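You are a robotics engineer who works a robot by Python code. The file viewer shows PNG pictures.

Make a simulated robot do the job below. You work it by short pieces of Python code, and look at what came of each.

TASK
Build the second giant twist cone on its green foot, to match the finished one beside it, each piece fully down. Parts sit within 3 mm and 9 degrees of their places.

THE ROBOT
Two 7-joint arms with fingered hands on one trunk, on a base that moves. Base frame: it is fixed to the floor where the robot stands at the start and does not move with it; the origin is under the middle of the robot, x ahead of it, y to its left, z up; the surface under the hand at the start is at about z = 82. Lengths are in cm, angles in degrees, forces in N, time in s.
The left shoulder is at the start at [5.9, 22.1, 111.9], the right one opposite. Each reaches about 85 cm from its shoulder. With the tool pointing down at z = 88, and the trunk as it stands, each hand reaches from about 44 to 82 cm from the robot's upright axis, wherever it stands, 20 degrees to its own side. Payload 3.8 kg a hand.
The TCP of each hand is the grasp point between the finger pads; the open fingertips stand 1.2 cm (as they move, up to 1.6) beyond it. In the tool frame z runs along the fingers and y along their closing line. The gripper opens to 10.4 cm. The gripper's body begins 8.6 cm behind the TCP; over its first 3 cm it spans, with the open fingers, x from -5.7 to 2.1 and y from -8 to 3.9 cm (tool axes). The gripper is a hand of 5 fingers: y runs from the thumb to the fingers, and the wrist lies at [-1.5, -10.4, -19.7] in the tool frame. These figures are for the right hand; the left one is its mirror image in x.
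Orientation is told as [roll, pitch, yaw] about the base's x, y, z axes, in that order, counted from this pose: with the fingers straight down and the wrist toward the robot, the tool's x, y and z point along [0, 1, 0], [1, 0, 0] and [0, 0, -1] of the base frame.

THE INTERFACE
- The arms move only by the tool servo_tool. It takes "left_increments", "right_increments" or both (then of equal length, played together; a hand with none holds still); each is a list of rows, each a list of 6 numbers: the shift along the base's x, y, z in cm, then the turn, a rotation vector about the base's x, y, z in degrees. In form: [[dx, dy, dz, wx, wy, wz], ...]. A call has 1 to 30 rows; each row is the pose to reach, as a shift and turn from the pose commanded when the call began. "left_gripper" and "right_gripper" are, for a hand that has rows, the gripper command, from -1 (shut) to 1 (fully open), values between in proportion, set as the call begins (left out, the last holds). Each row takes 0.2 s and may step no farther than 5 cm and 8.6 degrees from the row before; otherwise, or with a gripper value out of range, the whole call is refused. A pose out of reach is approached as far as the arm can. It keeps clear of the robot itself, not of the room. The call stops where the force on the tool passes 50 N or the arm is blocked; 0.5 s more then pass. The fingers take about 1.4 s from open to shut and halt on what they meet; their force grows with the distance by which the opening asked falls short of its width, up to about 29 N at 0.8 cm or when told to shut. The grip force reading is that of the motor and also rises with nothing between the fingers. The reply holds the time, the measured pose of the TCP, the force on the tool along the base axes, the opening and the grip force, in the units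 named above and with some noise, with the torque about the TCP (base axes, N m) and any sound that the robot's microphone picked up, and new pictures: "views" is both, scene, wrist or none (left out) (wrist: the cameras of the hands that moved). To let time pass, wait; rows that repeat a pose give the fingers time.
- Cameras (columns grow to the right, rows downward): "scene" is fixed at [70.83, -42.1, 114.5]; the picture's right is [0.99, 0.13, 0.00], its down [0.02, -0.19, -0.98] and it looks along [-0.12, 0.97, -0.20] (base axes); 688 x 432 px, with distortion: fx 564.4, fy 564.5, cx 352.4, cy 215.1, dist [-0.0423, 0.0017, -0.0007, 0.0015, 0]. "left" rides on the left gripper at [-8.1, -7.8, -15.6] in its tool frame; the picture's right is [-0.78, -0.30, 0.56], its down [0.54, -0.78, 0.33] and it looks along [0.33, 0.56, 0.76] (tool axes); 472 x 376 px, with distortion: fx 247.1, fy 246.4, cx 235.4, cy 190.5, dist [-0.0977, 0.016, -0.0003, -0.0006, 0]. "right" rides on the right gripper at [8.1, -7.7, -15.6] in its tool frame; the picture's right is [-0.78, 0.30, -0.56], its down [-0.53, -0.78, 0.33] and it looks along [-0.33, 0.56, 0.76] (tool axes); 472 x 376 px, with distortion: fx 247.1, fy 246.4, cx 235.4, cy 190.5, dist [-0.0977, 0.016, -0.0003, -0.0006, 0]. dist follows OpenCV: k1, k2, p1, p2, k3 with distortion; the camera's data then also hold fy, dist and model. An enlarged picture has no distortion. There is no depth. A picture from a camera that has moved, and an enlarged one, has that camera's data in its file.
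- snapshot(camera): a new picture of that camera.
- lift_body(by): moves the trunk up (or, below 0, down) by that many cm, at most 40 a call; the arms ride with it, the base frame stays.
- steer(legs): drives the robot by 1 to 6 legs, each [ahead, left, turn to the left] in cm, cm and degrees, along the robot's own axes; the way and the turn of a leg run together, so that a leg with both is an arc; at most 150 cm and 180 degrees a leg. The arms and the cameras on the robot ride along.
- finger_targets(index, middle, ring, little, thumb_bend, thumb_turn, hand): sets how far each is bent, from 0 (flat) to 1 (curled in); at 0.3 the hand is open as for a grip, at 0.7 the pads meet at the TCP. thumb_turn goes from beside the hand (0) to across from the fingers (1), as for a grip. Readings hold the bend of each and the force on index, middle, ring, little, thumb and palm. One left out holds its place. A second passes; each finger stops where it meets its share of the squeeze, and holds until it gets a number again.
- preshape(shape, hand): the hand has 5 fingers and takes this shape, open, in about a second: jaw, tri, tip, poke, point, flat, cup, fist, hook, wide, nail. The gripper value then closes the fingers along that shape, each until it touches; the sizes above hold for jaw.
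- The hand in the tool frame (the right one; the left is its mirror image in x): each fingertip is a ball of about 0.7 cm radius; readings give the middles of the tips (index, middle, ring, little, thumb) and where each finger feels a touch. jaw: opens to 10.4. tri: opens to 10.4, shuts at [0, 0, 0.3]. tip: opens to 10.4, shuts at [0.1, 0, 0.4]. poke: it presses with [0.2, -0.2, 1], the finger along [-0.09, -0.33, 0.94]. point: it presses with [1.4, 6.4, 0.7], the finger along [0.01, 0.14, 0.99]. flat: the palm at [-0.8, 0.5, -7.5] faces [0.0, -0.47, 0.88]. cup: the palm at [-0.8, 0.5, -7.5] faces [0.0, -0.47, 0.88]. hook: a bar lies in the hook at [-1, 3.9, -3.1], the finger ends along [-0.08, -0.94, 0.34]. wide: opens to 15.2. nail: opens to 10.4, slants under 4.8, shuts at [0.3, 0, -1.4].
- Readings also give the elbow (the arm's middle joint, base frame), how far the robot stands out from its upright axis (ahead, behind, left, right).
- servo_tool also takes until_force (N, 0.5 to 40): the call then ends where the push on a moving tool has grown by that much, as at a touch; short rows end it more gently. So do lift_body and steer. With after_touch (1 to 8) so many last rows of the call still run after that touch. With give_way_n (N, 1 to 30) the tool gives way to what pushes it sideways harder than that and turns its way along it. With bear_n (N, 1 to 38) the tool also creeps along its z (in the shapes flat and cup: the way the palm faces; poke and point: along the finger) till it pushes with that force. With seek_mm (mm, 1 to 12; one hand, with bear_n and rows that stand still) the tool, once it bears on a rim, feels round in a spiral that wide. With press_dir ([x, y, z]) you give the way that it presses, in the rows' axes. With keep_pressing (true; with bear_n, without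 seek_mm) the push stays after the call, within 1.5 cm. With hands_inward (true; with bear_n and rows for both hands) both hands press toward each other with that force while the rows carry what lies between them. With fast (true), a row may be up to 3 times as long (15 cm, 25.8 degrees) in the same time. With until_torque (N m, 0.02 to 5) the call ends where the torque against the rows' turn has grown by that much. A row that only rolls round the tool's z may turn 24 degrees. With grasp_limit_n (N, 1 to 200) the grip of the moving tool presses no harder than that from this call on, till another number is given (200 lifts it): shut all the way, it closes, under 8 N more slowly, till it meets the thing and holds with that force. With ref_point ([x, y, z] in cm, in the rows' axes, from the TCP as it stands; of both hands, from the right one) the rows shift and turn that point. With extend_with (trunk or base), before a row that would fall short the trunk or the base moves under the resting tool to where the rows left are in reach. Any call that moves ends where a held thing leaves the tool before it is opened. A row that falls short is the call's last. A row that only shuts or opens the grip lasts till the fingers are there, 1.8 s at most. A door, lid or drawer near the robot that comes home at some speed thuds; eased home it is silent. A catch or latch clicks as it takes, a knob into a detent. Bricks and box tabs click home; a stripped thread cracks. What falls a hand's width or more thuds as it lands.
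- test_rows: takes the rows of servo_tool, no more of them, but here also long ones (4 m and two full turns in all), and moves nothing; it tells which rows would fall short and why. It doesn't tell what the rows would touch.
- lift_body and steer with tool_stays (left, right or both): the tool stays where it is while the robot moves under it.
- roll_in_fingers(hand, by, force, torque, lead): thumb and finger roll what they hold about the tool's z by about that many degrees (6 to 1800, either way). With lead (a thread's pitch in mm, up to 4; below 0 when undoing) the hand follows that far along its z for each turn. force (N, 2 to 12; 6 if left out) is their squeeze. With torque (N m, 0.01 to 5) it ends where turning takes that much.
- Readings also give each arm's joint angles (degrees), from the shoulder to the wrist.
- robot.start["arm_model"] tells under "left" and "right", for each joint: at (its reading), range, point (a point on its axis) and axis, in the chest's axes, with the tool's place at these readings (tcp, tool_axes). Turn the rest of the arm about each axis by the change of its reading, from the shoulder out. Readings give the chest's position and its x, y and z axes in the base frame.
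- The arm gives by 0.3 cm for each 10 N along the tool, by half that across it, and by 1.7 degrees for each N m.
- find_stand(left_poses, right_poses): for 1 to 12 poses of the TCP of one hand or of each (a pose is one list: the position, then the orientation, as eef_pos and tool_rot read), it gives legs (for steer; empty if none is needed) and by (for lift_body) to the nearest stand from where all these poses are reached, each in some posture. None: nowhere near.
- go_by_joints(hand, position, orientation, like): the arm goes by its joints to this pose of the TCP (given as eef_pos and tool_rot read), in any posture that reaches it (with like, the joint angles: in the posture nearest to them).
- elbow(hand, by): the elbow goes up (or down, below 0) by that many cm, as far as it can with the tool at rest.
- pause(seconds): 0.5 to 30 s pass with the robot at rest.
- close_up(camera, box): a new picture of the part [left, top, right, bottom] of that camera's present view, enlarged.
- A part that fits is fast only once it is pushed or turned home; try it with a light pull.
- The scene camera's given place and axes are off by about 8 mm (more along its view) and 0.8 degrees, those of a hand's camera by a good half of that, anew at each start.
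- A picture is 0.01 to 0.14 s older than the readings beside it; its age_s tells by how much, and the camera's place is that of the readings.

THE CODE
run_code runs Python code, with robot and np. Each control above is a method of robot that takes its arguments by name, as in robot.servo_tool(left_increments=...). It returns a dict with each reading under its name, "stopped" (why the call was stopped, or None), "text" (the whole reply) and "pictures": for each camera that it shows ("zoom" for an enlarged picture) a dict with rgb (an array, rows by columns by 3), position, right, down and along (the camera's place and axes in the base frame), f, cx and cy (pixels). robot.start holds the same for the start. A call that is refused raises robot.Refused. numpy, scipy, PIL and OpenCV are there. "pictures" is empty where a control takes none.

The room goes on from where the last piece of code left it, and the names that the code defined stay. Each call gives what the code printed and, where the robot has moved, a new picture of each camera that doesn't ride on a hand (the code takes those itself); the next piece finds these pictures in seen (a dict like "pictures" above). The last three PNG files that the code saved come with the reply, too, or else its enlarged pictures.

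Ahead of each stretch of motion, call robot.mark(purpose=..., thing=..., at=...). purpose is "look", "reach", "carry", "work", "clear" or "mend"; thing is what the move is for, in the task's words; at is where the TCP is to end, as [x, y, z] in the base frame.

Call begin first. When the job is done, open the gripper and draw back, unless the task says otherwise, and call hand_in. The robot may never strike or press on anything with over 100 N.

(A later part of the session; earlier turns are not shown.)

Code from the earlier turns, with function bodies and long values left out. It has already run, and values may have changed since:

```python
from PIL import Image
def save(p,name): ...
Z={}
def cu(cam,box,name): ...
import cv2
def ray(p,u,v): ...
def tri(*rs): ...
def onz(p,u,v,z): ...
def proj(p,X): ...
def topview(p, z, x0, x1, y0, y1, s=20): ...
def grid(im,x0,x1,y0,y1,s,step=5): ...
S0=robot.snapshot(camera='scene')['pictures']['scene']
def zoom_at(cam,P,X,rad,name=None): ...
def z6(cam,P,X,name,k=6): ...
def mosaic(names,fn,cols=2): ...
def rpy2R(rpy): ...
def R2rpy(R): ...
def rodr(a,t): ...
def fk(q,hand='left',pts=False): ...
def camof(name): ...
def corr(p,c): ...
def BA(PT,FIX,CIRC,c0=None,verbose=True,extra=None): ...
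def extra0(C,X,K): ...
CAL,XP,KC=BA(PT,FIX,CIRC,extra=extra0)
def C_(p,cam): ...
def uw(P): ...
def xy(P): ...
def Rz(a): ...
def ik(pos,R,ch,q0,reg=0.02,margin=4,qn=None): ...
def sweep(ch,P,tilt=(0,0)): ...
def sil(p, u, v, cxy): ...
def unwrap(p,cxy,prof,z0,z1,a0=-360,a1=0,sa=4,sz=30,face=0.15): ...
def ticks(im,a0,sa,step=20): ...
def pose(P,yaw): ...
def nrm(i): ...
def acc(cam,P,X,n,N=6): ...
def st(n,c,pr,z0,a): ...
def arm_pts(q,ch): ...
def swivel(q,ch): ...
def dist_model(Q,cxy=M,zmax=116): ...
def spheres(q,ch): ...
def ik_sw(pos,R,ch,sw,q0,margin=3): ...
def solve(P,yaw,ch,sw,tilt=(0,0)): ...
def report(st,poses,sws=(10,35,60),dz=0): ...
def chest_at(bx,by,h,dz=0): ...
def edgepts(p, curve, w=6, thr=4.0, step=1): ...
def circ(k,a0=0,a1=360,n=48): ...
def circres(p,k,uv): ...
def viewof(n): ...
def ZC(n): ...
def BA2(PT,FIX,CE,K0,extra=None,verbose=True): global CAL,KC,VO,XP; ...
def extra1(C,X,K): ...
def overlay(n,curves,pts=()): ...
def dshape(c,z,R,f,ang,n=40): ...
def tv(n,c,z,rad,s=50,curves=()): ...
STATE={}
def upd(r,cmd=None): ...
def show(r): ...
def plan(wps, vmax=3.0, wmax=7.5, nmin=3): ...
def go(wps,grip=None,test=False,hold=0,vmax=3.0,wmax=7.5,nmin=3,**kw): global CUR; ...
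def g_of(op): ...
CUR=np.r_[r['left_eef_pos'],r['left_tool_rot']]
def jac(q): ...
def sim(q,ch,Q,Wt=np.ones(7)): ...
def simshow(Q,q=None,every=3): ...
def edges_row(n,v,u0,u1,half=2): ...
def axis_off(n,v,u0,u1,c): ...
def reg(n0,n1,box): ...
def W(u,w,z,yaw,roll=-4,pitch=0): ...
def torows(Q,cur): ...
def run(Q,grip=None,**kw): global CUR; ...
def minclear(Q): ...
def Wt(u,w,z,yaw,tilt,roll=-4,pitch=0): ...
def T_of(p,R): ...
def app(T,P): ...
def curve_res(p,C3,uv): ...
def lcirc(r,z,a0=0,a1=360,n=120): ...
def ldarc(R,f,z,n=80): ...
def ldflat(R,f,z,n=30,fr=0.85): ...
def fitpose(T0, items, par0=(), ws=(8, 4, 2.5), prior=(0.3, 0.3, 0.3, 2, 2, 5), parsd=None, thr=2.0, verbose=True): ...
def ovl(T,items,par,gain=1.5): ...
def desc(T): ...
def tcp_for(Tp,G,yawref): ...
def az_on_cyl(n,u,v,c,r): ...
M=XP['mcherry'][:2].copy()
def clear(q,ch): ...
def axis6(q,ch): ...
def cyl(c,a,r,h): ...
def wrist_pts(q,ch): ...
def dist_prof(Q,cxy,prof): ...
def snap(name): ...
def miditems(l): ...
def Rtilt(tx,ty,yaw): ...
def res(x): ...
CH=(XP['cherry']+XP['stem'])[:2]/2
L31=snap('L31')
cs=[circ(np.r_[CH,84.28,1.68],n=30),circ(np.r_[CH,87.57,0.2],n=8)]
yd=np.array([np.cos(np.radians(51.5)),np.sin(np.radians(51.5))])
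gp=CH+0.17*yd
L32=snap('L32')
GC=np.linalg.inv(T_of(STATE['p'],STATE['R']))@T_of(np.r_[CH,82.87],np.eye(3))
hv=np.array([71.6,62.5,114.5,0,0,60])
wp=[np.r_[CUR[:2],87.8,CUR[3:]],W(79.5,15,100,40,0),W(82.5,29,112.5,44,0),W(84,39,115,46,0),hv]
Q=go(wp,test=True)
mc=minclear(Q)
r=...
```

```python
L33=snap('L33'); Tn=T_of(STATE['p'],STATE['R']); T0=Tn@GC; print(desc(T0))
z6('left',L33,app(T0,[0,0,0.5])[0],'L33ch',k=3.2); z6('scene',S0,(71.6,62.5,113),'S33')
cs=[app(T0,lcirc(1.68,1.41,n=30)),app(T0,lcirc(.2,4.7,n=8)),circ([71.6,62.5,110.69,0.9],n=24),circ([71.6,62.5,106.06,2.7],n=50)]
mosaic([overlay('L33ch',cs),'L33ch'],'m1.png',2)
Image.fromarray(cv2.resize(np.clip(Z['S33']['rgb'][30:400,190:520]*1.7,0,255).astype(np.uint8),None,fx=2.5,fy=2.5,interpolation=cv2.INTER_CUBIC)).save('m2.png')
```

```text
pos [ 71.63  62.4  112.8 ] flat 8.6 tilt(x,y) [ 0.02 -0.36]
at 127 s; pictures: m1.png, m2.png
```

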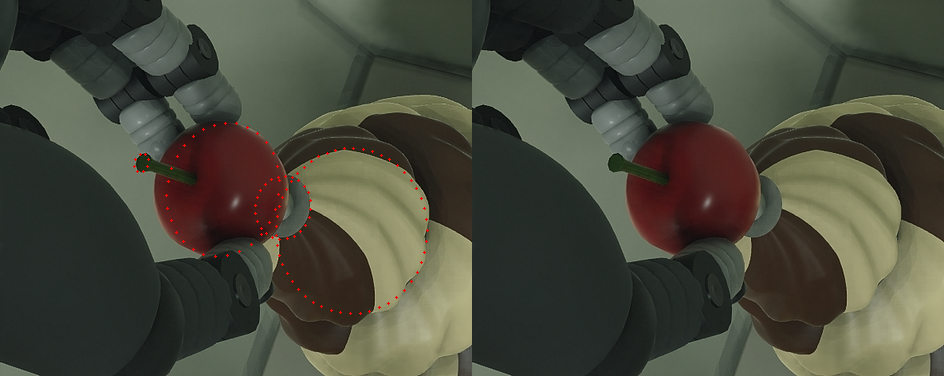

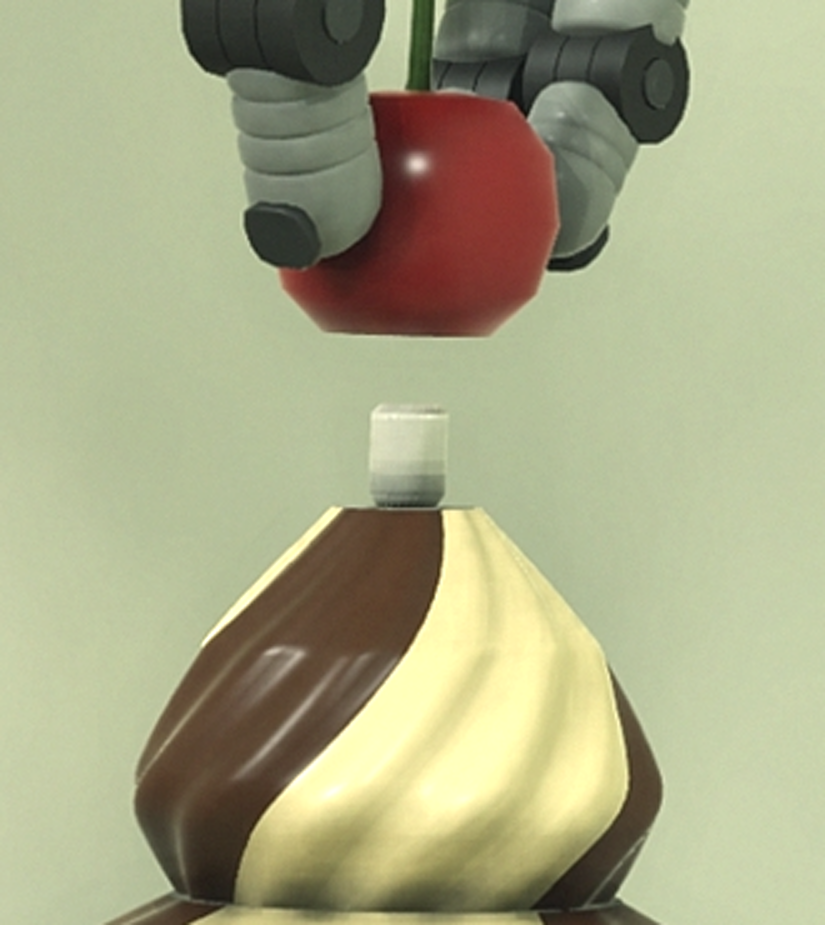

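```python
c=CUR.copy()+[0.03,0.07,0,0,0,0]
r=go([c+[0,0,-0.4,0,0,0],c+[0,0,-2.3,0,0,0]],vmax=0.4,until_force=4)
z6('scene',S0,(71.7,62.5,111),'S34'); z6('scene',S0,(54.2,59.6,111),'S34m')
mosaic([np.clip(Z[n]['rgb']*1.5,0,255).astype(np.uint8) for n in ('S34m','S34')],'m1.png',2)
```

```text
t 129.1 stop None pos [71.72, 62.73, 112.59] rot [0.2, -0.5, 60.0] F [0.2, -1.0, 2.9] T [-0.01, -0.01, 0.01]
  open 2.61 grip 8.1 ff [4.4, 3.1, 0.0, 0.0, 7.2, 0.0] tips [[-0.88, 1.97, 0.37], [0.97, 1.85, 0.38], [2.47, -0.46, -6.45], [3.7, -0.59, -6.99], [-0.02, -2.27, 0.31]]
  q [6.6, 38.5, 57.7, 97.7, -4.8, -101.6, 29.3] elbow uw [ 50.25  34.22 112.  ] sw 14 {'model': 7.2, 'back': 7.8, 'left': 6.8, 'handle': 14.4, 'stack': 10.0} chest [11.71, 13.03, 133.02]
   ["left joints allow a turn about the tool's z of: [130.0, -110.0]", 'heard: snap']
at 129 s; pictures: scene, m1.png
```

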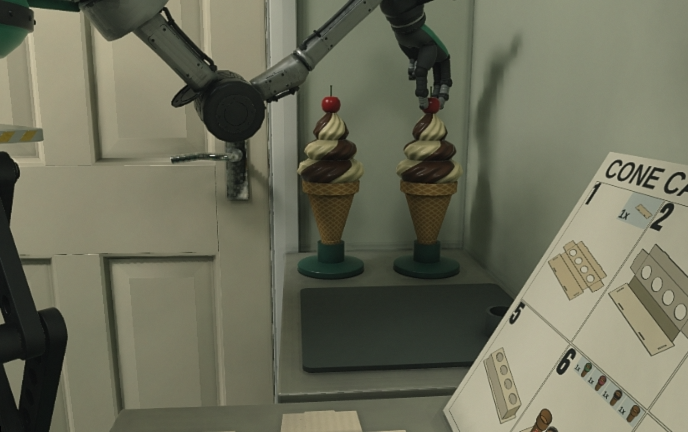

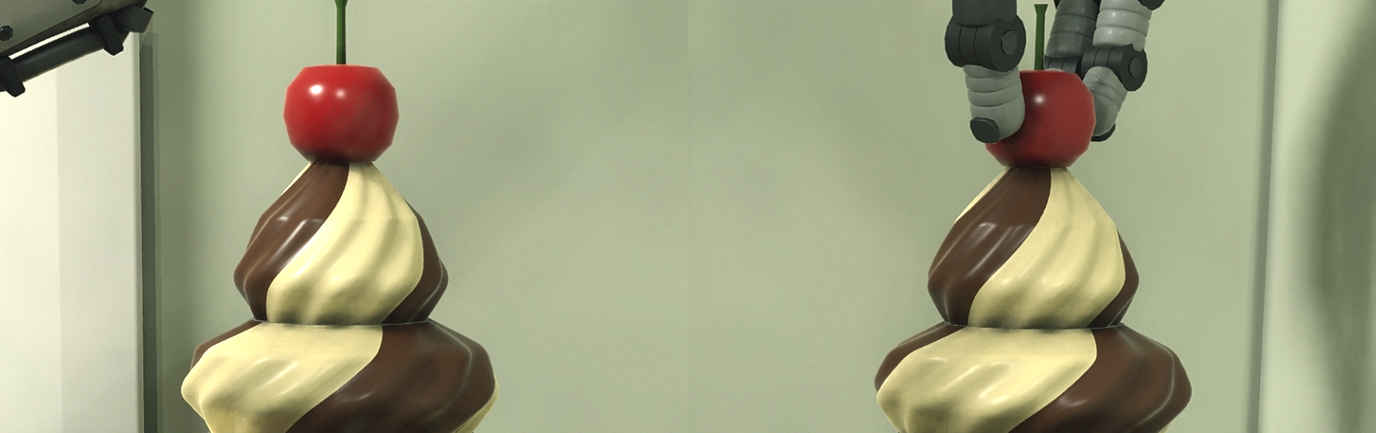

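```python
robot.mark(purpose='clear',thing='cherry',at=[float(v) for v in xy((76,22,114))])
r=robot.servo_tool(left_increments=[[0,0,0,0,0,0]],left_gripper=g_of(7.0)); upd(r); show(r)
L35=snap('L35'); z6('left',L35,[71.6,62.5,111],'L35ch',k=2.5)
wp=[np.r_[CUR[:2],117.8,CUR[3:]],W(82,34,118,42,0),W(76,22,116,25,0)]
Q=go(wp,test=True); qe=simshow(Q); print([uw(q[:3]).round(1).tolist() for q in Q[:7]])
```

```text
t 130.8 stop None pos [71.72, 62.67, 112.29] rot [0.2, -0.3, 60.0] F [1.2, 0.1, 1.0] T [-0.01, 0.02, 0.04]
  open 7.0 grip 0.0 ff [0.1, 0.0, 0.1, 0.1, 0.0, 0.0] tips [[-0.9, 4.11, 0.34], [0.85, 4.14, 0.42], [2.47, -0.7, -5.58], [3.61, -0.79, -6.17], [0.02, -4.32, 0.28]]
  q [6.6, 38.4, 57.7, 97.6, -4.8, -101.5, 29.3] elbow uw [ 50.21  33.89 111.89] sw 14 {'model': 7.1, 'back': 7.8, 'left': 6.8, 'handle': 14.3, 'stack': 9.8} chest [11.76, 13.08, 133.01]
   ["left joints allow a turn about the tool's z of: [130.0, -110.0]"]
12 rows: every row is in reach
left fingertips at the last pose, as now bent (base frame): [[72.6, 41.0, 115.7], [71.5, 42.5, 115.7], [66.7, 40.7, 121.7], [65.9, 41.5, 122.3], [65.4, 36.5, 115.8]]
0 [ 84.3  44.1 113.6] 46 [8, 40, 57, 97, -4, -103, 29] e 0.0 sw 14 {'model': 7.3, 'back': 7.7, 'left': 6.9, 'handle': 14.5, 'stack': 10.9}
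3 [ 83.9  42.4 117.9] 46 [11, 44, 55, 99, -4, -110, 29] e 0.0 sw 15 {'model': 8.4, 'back': 8.0, 'left': 8.6, 'handle': 15.3, 'stack': 15.4}
6 [ 81.5  32.3 118. ] 41 [27, 27, 45, 111, -24, -114, 18] e 0.0 sw -1 {'model': 15.6, 'back': 10.1, 'left': 18.6, 'handle': 23.6, 'stack': 19.3}
9 [ 77.6  24.5 116.7] 30 [28, 13, 40, 123, -30, -115, 10] e 0.0 sw -9 {'model': 18.3, 'back': 13.6, 'left': 26.5, 'handle': 28.9, 'stack': 24.0}
11 [ 76.  22. 116.] 25 [27, 9, 39, 127, -30, -115, 7] e 0.0 sw -10 {'model': 19.4, 'back': 15.1, 'left': 29.1, 'handle': 29.9, 'stack': 25.7}
[[84.3, 44.1, 113.6], [84.3, 44.1, 116.1], [84.3, 44.1, 117.8], [83.9, 42.4, 117.9], [83.1, 39.0, 118.0], [82.3, 35.3, 118.0], [81.5, 32.3, 118.0]]
at 131 s; pictures: scene, 318_zoom.png
```

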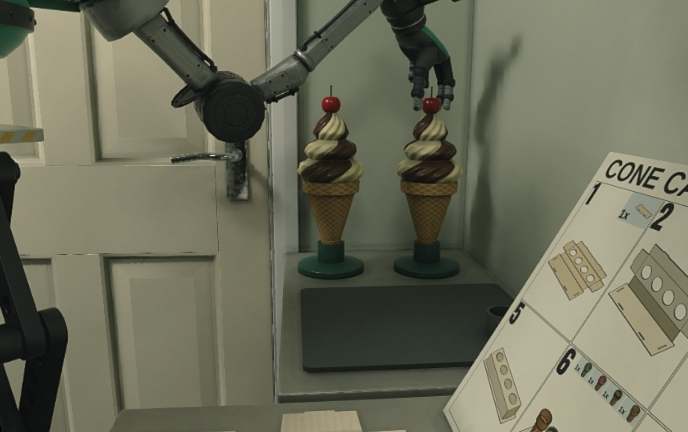

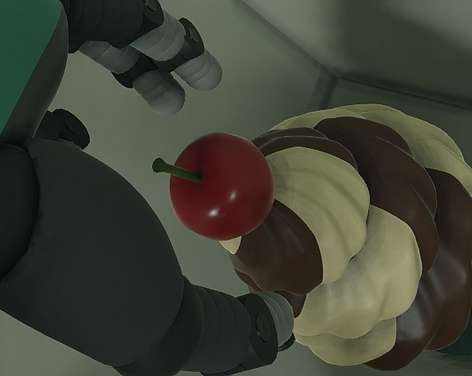

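```python
def compare():
    full=[(84,2.48),(87.3,2.48),(87.32,1.78),(87.85,1.8),(96.7,4.25),(96.85,5.05),(98.7,5.15),(98.9,4.9),(100.8,5.9),(102.67,4.0),(104.3,4.6),(106.07,2.7),(107.5,3.1),(110.69,0.9),(111.2,1.45),(112.1,1.66),(113.2,1.3),(113.5,0.9),(113.6,.15),(116,.15)]
    out=[]
    for nm,c in (('m',M),('n',np.array([71.66,62.5]))):
        parts=[]
        for zc,z0,z1 in ((111.5,106.5,116.5),(101.5,96.5,106.5),(91.5,86.5,96.5)):
            z6('scene',S0,np.r_[c,zc],'Sc'+nm+str(int(zc))); parts.append(unwrap(ZC('Sc'+nm+str(int(zc))),c,full,z0,z1,-140,-20,sa=5,sz=36)[:360])
        out.append(ticks(np.clip(np.vstack(parts)*1.5,0,255).astype(np.uint8),-140,5,20))
    Image.fromarray(np.hstack(out)).save('cmp.png')
    for nm,c in (('m',M),('n',np.array([71.66,62.5]))):
        res=[]
        for zc,z,r_ in ((111,112.1,1.66),(111,107.45,3.15),(101,104.2,4.7),(101,100.75,6.0),(101,97.6,5.1),(91,92,3.05)):
            n='Sc'+nm+str(zc); p=ZC(n); a=proj(p,np.r_[c,z]-r_*p['right'])[0]; b=proj(p,np.r_[c,z]+r_*p['right'])[0]
            try: res.append(tuple(float(v) for v in axis_off(n,int(round((a[1]+b[1])/2)),int(round(a[0])),int(round(b[0])),c)))
            except Exception as e: res.append(None)
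        print(nm,res)
compare()
```

```text
m [(-0.021, 1.681, 112.09), (-0.026, 3.149, 107.45), (-0.086, 4.645, 104.22), (-0.016, 5.902, 100.8), (-0.023, 5.116, 97.63), (-0.01, 3.009, 92.02)]
n [(0.139, 1.69, 112.11), (-0.092, 3.101, 107.46), (0.055, 4.584, 104.23), (-0.046, 5.943, 100.79), (-0.024, 5.124, 97.63), (0.02, 3.007, 92.0)]
at 131 s; pictures: cmp.png
```

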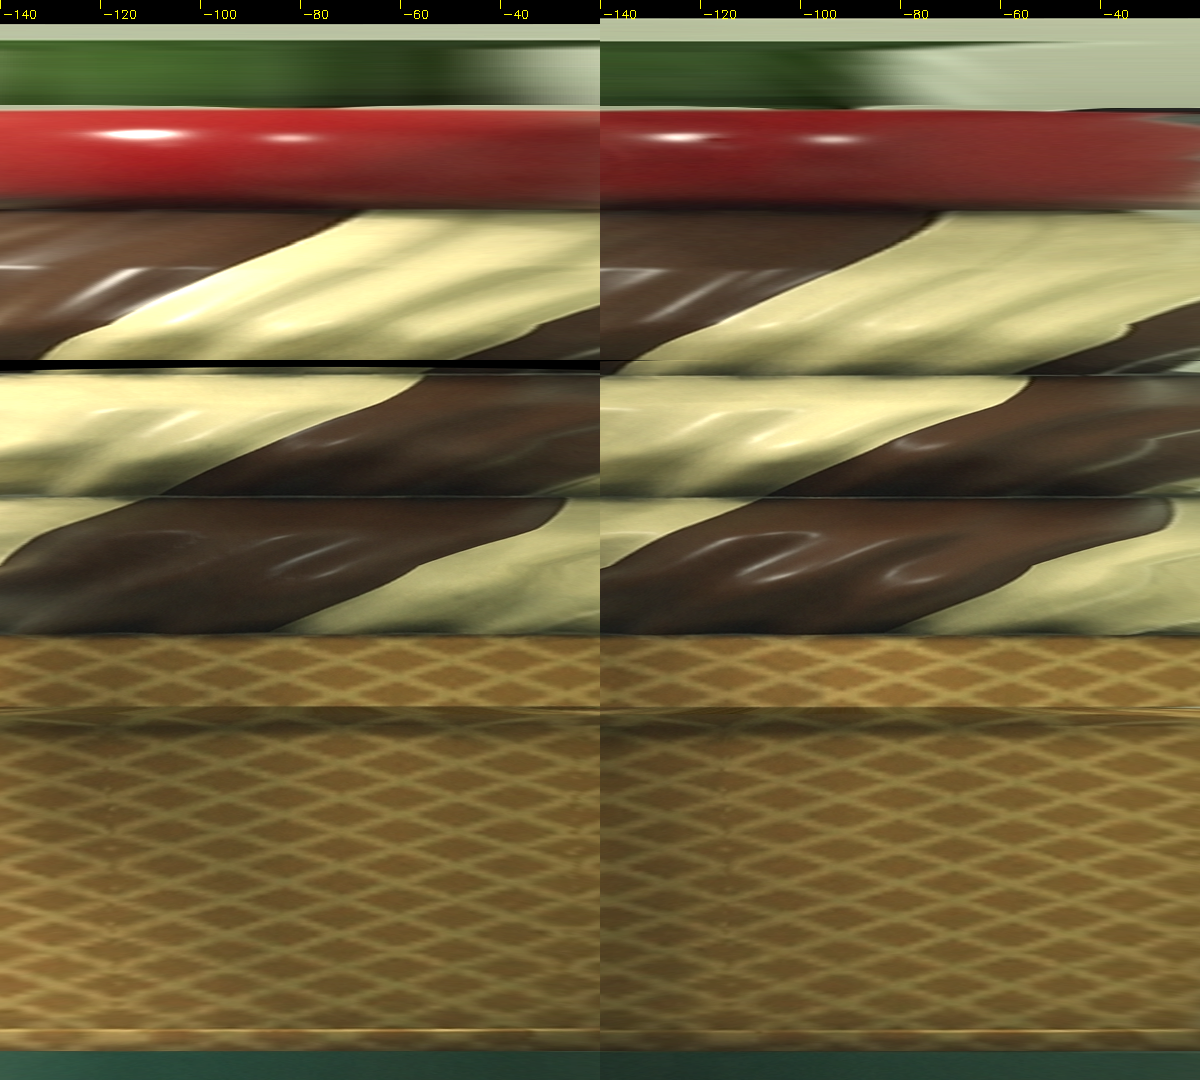

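```python
wp=[np.r_[CUR[:2],117.8,CUR[3:]],W(82.5,35,118,46,0),W(77,25,116,44,0)]
Q=go(wp,test=True); print(minclear(Q))
robot.mark(purpose='clear',thing='finished twist cone',at=[float(v) for v in wp[-1][:3]])
r=run(Q[:3]); r=run(Q[3:],grip=1.0)
```

```text
11 rows: every row is in reach
left fingertips at the last pose, as now bent (base frame): [[72.0, 45.3, 115.7], [70.6, 46.3, 115.7], [66.6, 43.1, 121.7], [65.6, 43.6, 122.3], [66.8, 38.7, 115.8]]
{'model': 7.3, 'back': 7.7, 'left': 6.9, 'handle': 14.5, 'stack': 10.9}
t 131.8 stop None pos [71.64, 62.53, 117.8] rot [0.3, -0.3, 60.0] F [0.6, -0.5, 0.0] T [0.01, -0.02, -0.01]
  open 7.0 grip 0.0 ff [0.0, 0.0, 0.1, 0.0, 0.1, 0.0] tips [[-0.9, 4.11, 0.34], [0.85, 4.14, 0.42], [2.47, -0.7, -5.58], [3.61, -0.79, -6.17], [0.02, -4.32, 0.28]]
  q [9.6, 45.4, 56.3, 97.1, -3.0, -108.2, 28.5] elbow uw [ 52.21  35.07 114.94] sw 15 {'model': 7.6, 'back': 7.7, 'left': 6.8, 'handle': 14.9, 'stack': 15.1} chest [11.88, 13.19, 132.91]
   ["left joints allow a turn about the tool's z of: [130.0, -100.0]"]
t 134.0 stop None pos [69.09, 42.36, 116.07] rot [0.1, -0.1, 57.4] F [0.3, -0.6, -0.3] T [0.0, -0.03, 0.0]
  open 10.04 grip 0.1 ff [0.0, 0.1, 0.0, 0.0, 0.1, 0.1] tips [[-0.83, 5.9, 0.31], [0.87, 5.9, 0.39], [2.47, -0.7, -5.58], [3.61, -0.79, -6.17], [0.09, -5.89, 0.23]]
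  q [29.6, 10.3, 38.4, 121.4, -41.9, -115.0, 18.3] elbow uw [ 49.1   16.16 109.03] sw -10 {'model': 16.6, 'back': 14.8, 'left': 25.9, 'handle': 30.3, 'stack': 24.1} chest [11.89, 13.18, 132.93]
   ["left joints allow a turn about the tool's z of: [200.0, -160.0]"]
at 134 s; pictures: scene
```

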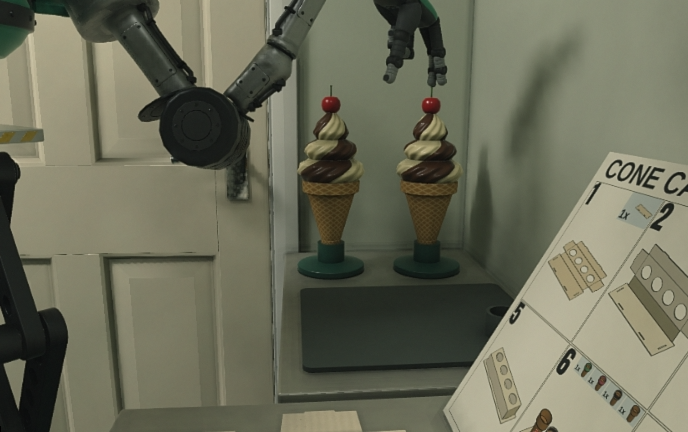

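```python
L36=snap('L36'); z6('left',L36,[71.6,62.5,112],'L36a',k=6); z6('left',L36,[71.6,62.5,102],'L36b',k=4); z6('left',L36,[71.6,62.5,85],'L36c',k=5)
F=KC['footout'][:2]
cs=[circ(np.r_[F,115.38,.2],n=8),circ(np.r_[F,112.1,1.68],n=30),circ(np.r_[F,106.06,2.7],n=50),circ(np.r_[F,102.67,4.0],n=60),circ(np.r_[F,87.31,2.49],n=40),circ(np.r_[F,82.0,6.15],n=70)]
mosaic([overlay('L36a',cs),overlay('L36b',cs),overlay('L36c',cs),'L36a','L36b','L36c'],'m1.png',3)
cu('scene',[270,70,490,290],'s_final')
for nm,c in (('m',M),('n',F)):
    res=[]
    for zc,z,r_ in ((111,112.1,1.66),(111,107.45,3.15),(101,104.2,4.7),(101,100.75,6.0),(101,97.6,5.1),(91,92,3.05),(91,86,2.48)):
        n='Sf'+nm+str(zc); z6('scene',S0,np.r_[c,zc],n); p=ZC(n); a=proj(p,np.r_[c,z]-r_*p['right'])[0]; b=proj(p,np.r_[c,z]+r_*p['right'])[0]
        res.append(tuple(float(v) for v in axis_off(n,int(round((a[1]+b[1])/2)),int(round(a[0])),int(round(b[0])),c)))
    print(nm,res)
```

```text
s_final {'position': [70.83, -42.1, 114.5], 'right': [0.992, 0.126, 0.0], 'down': [0.025, -0.194, -0.981], 'along': [-0.123, 0.973, -0.196], 'f': 1107.6, 'cx': 289.7, 'cy': 285.7, 'age_s': 0.031} (433, 688, 3)
m [(-0.022, 1.681, 112.09), (-0.027, 3.151, 107.45), (-0.086, 4.645, 104.22), (-0.017, 5.899, 100.79), (-0.023, 5.115, 97.63), (0.078, 2.919, 92.02), (0.003, 2.464, 86.03)]
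n [(-0.15, 1.67, 112.11), (-0.135, 3.099, 107.47), (0.018, 4.593, 104.21), (-0.073, 5.939, 100.79), (0.001, 5.062, 97.64), (-0.003, 2.999, 92.02), (0.001, 2.44, 86.02)]
at 134 s; pictures: m1.png, s_final.png
```

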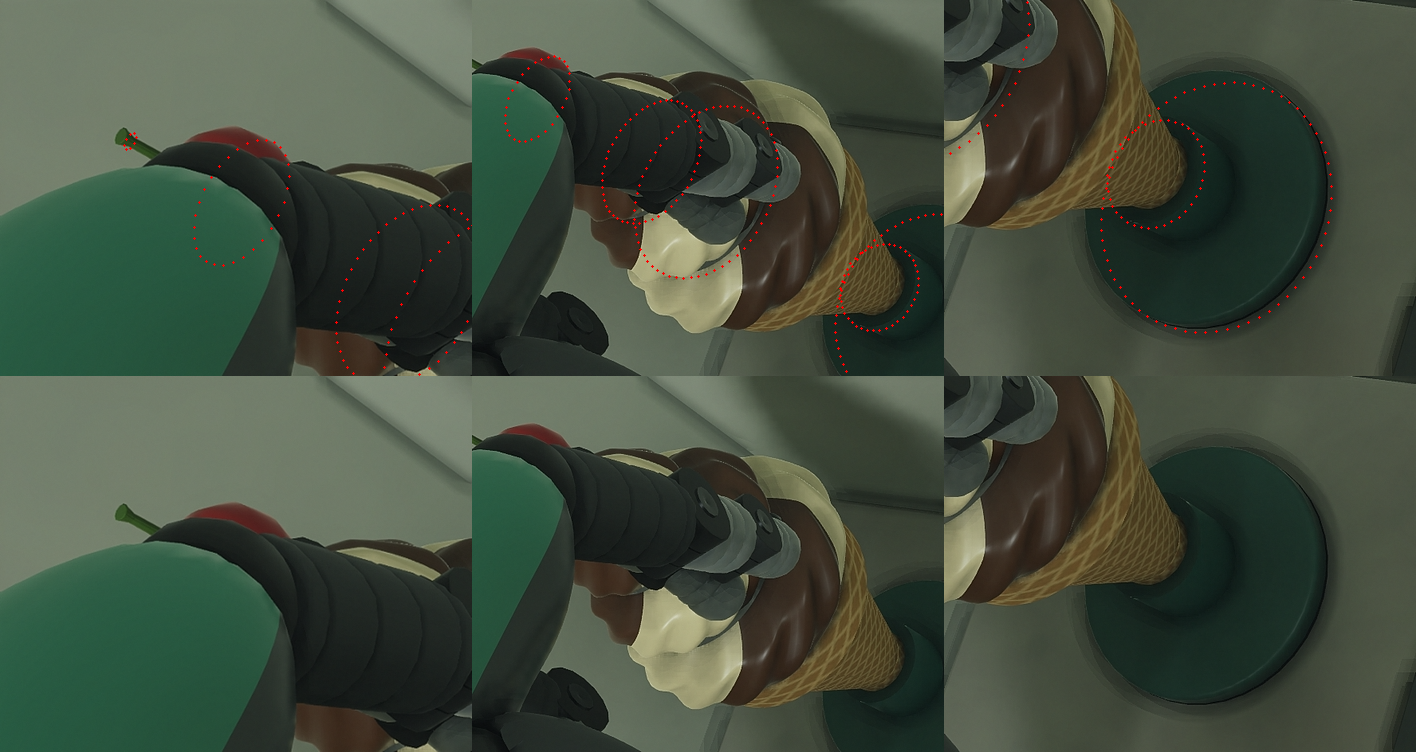

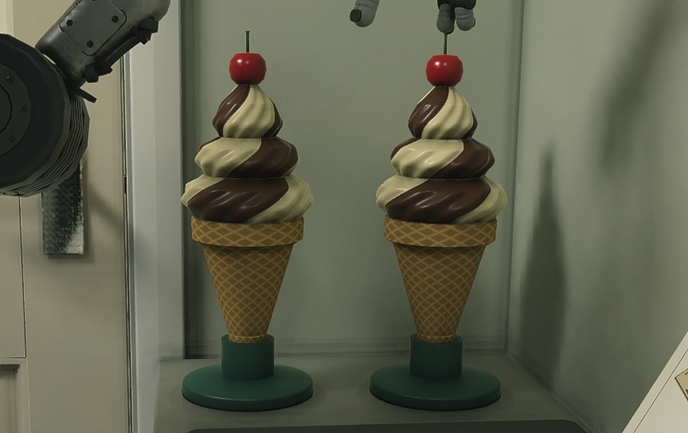

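```python
st=onz(ZC('L36a'),122,135,115.36); print('stem',st)
it=[('L36c',lambda p:lcirc(2.49,0,215,345))]
Tf,_=fitpose(T_of(np.r_[F+[0,0.15],87.31],np.eye(3)),it,ws=(4,2.5),prior=(.4,.4,.01,.05,.05,.05),thr=0.8); print('rim',desc(Tf))
# foot base radius from the fixed camera
z6('scene',S0,np.r_[F,83],'Sfb'); p=ZC('Sfb'); a=proj(p,np.r_[F,82.3]-6.15*p['right'])[0]; b=proj(p,np.r_[F,82.3]+6.15*p['right'])[0]; print(axis_off('Sfb',int(a[1]),int(a[0]),int(b[0]),F))
it2=[('L36c',lambda p:lcirc(p[0],0,195,360))]
Tb,pr=fitpose(T_of(np.r_[F+[0,0.15],81.92],np.eye(3)),it2,[6.12],ws=(5,2.5),prior=(.4,.4,.02,.05,.05,.05),parsd=0.03); print('base',desc(Tb),pr)
it3=[('L36b',lambda p:lcirc(4.0,0,235,275))]
mosaic(ovl(Tf,it,[],2.2)+ovl(Tb,it2,pr,2.2),'m1.png',2)
```

```text
stem [ 71.72  62.89 115.36]
dx [ 0.1   0.15  0.    0.   -0.   -0.  ] sd [0.02 0.02 0.01 0.05 0.05 0.05]
[('L36c', 52, 0.22)]
rim pos [71.78 62.71 87.31] flat -0.0 tilt(x,y) [-0. -0.]
(-0.035, 6.169, 82.43)
dx [ 0.11  0.16  0.   -0.   -0.    0.    6.16] sd [0.02 0.04 0.02 0.05 0.05 0.05 0.03]
[('L36c', 58, 0.44)]
base pos [71.79 62.72 81.92] flat 0.0 tilt(x,y) [-0.  0.] [6.16]
at 134 s; pictures: m1.png
```

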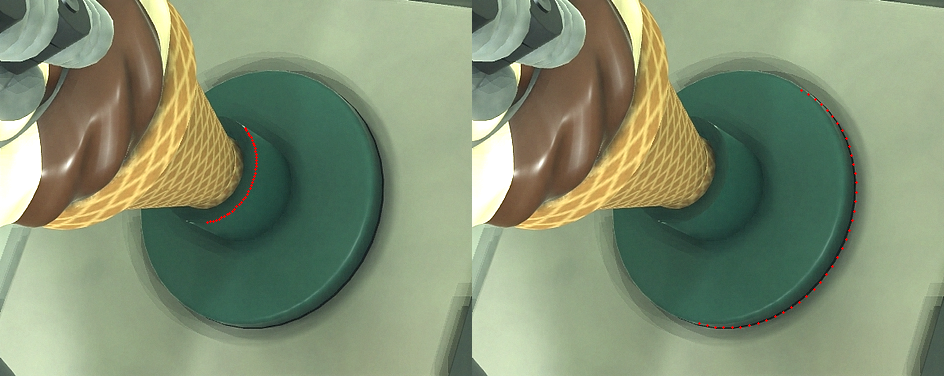

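Request:
hand_in()

```text
Handed in.
```

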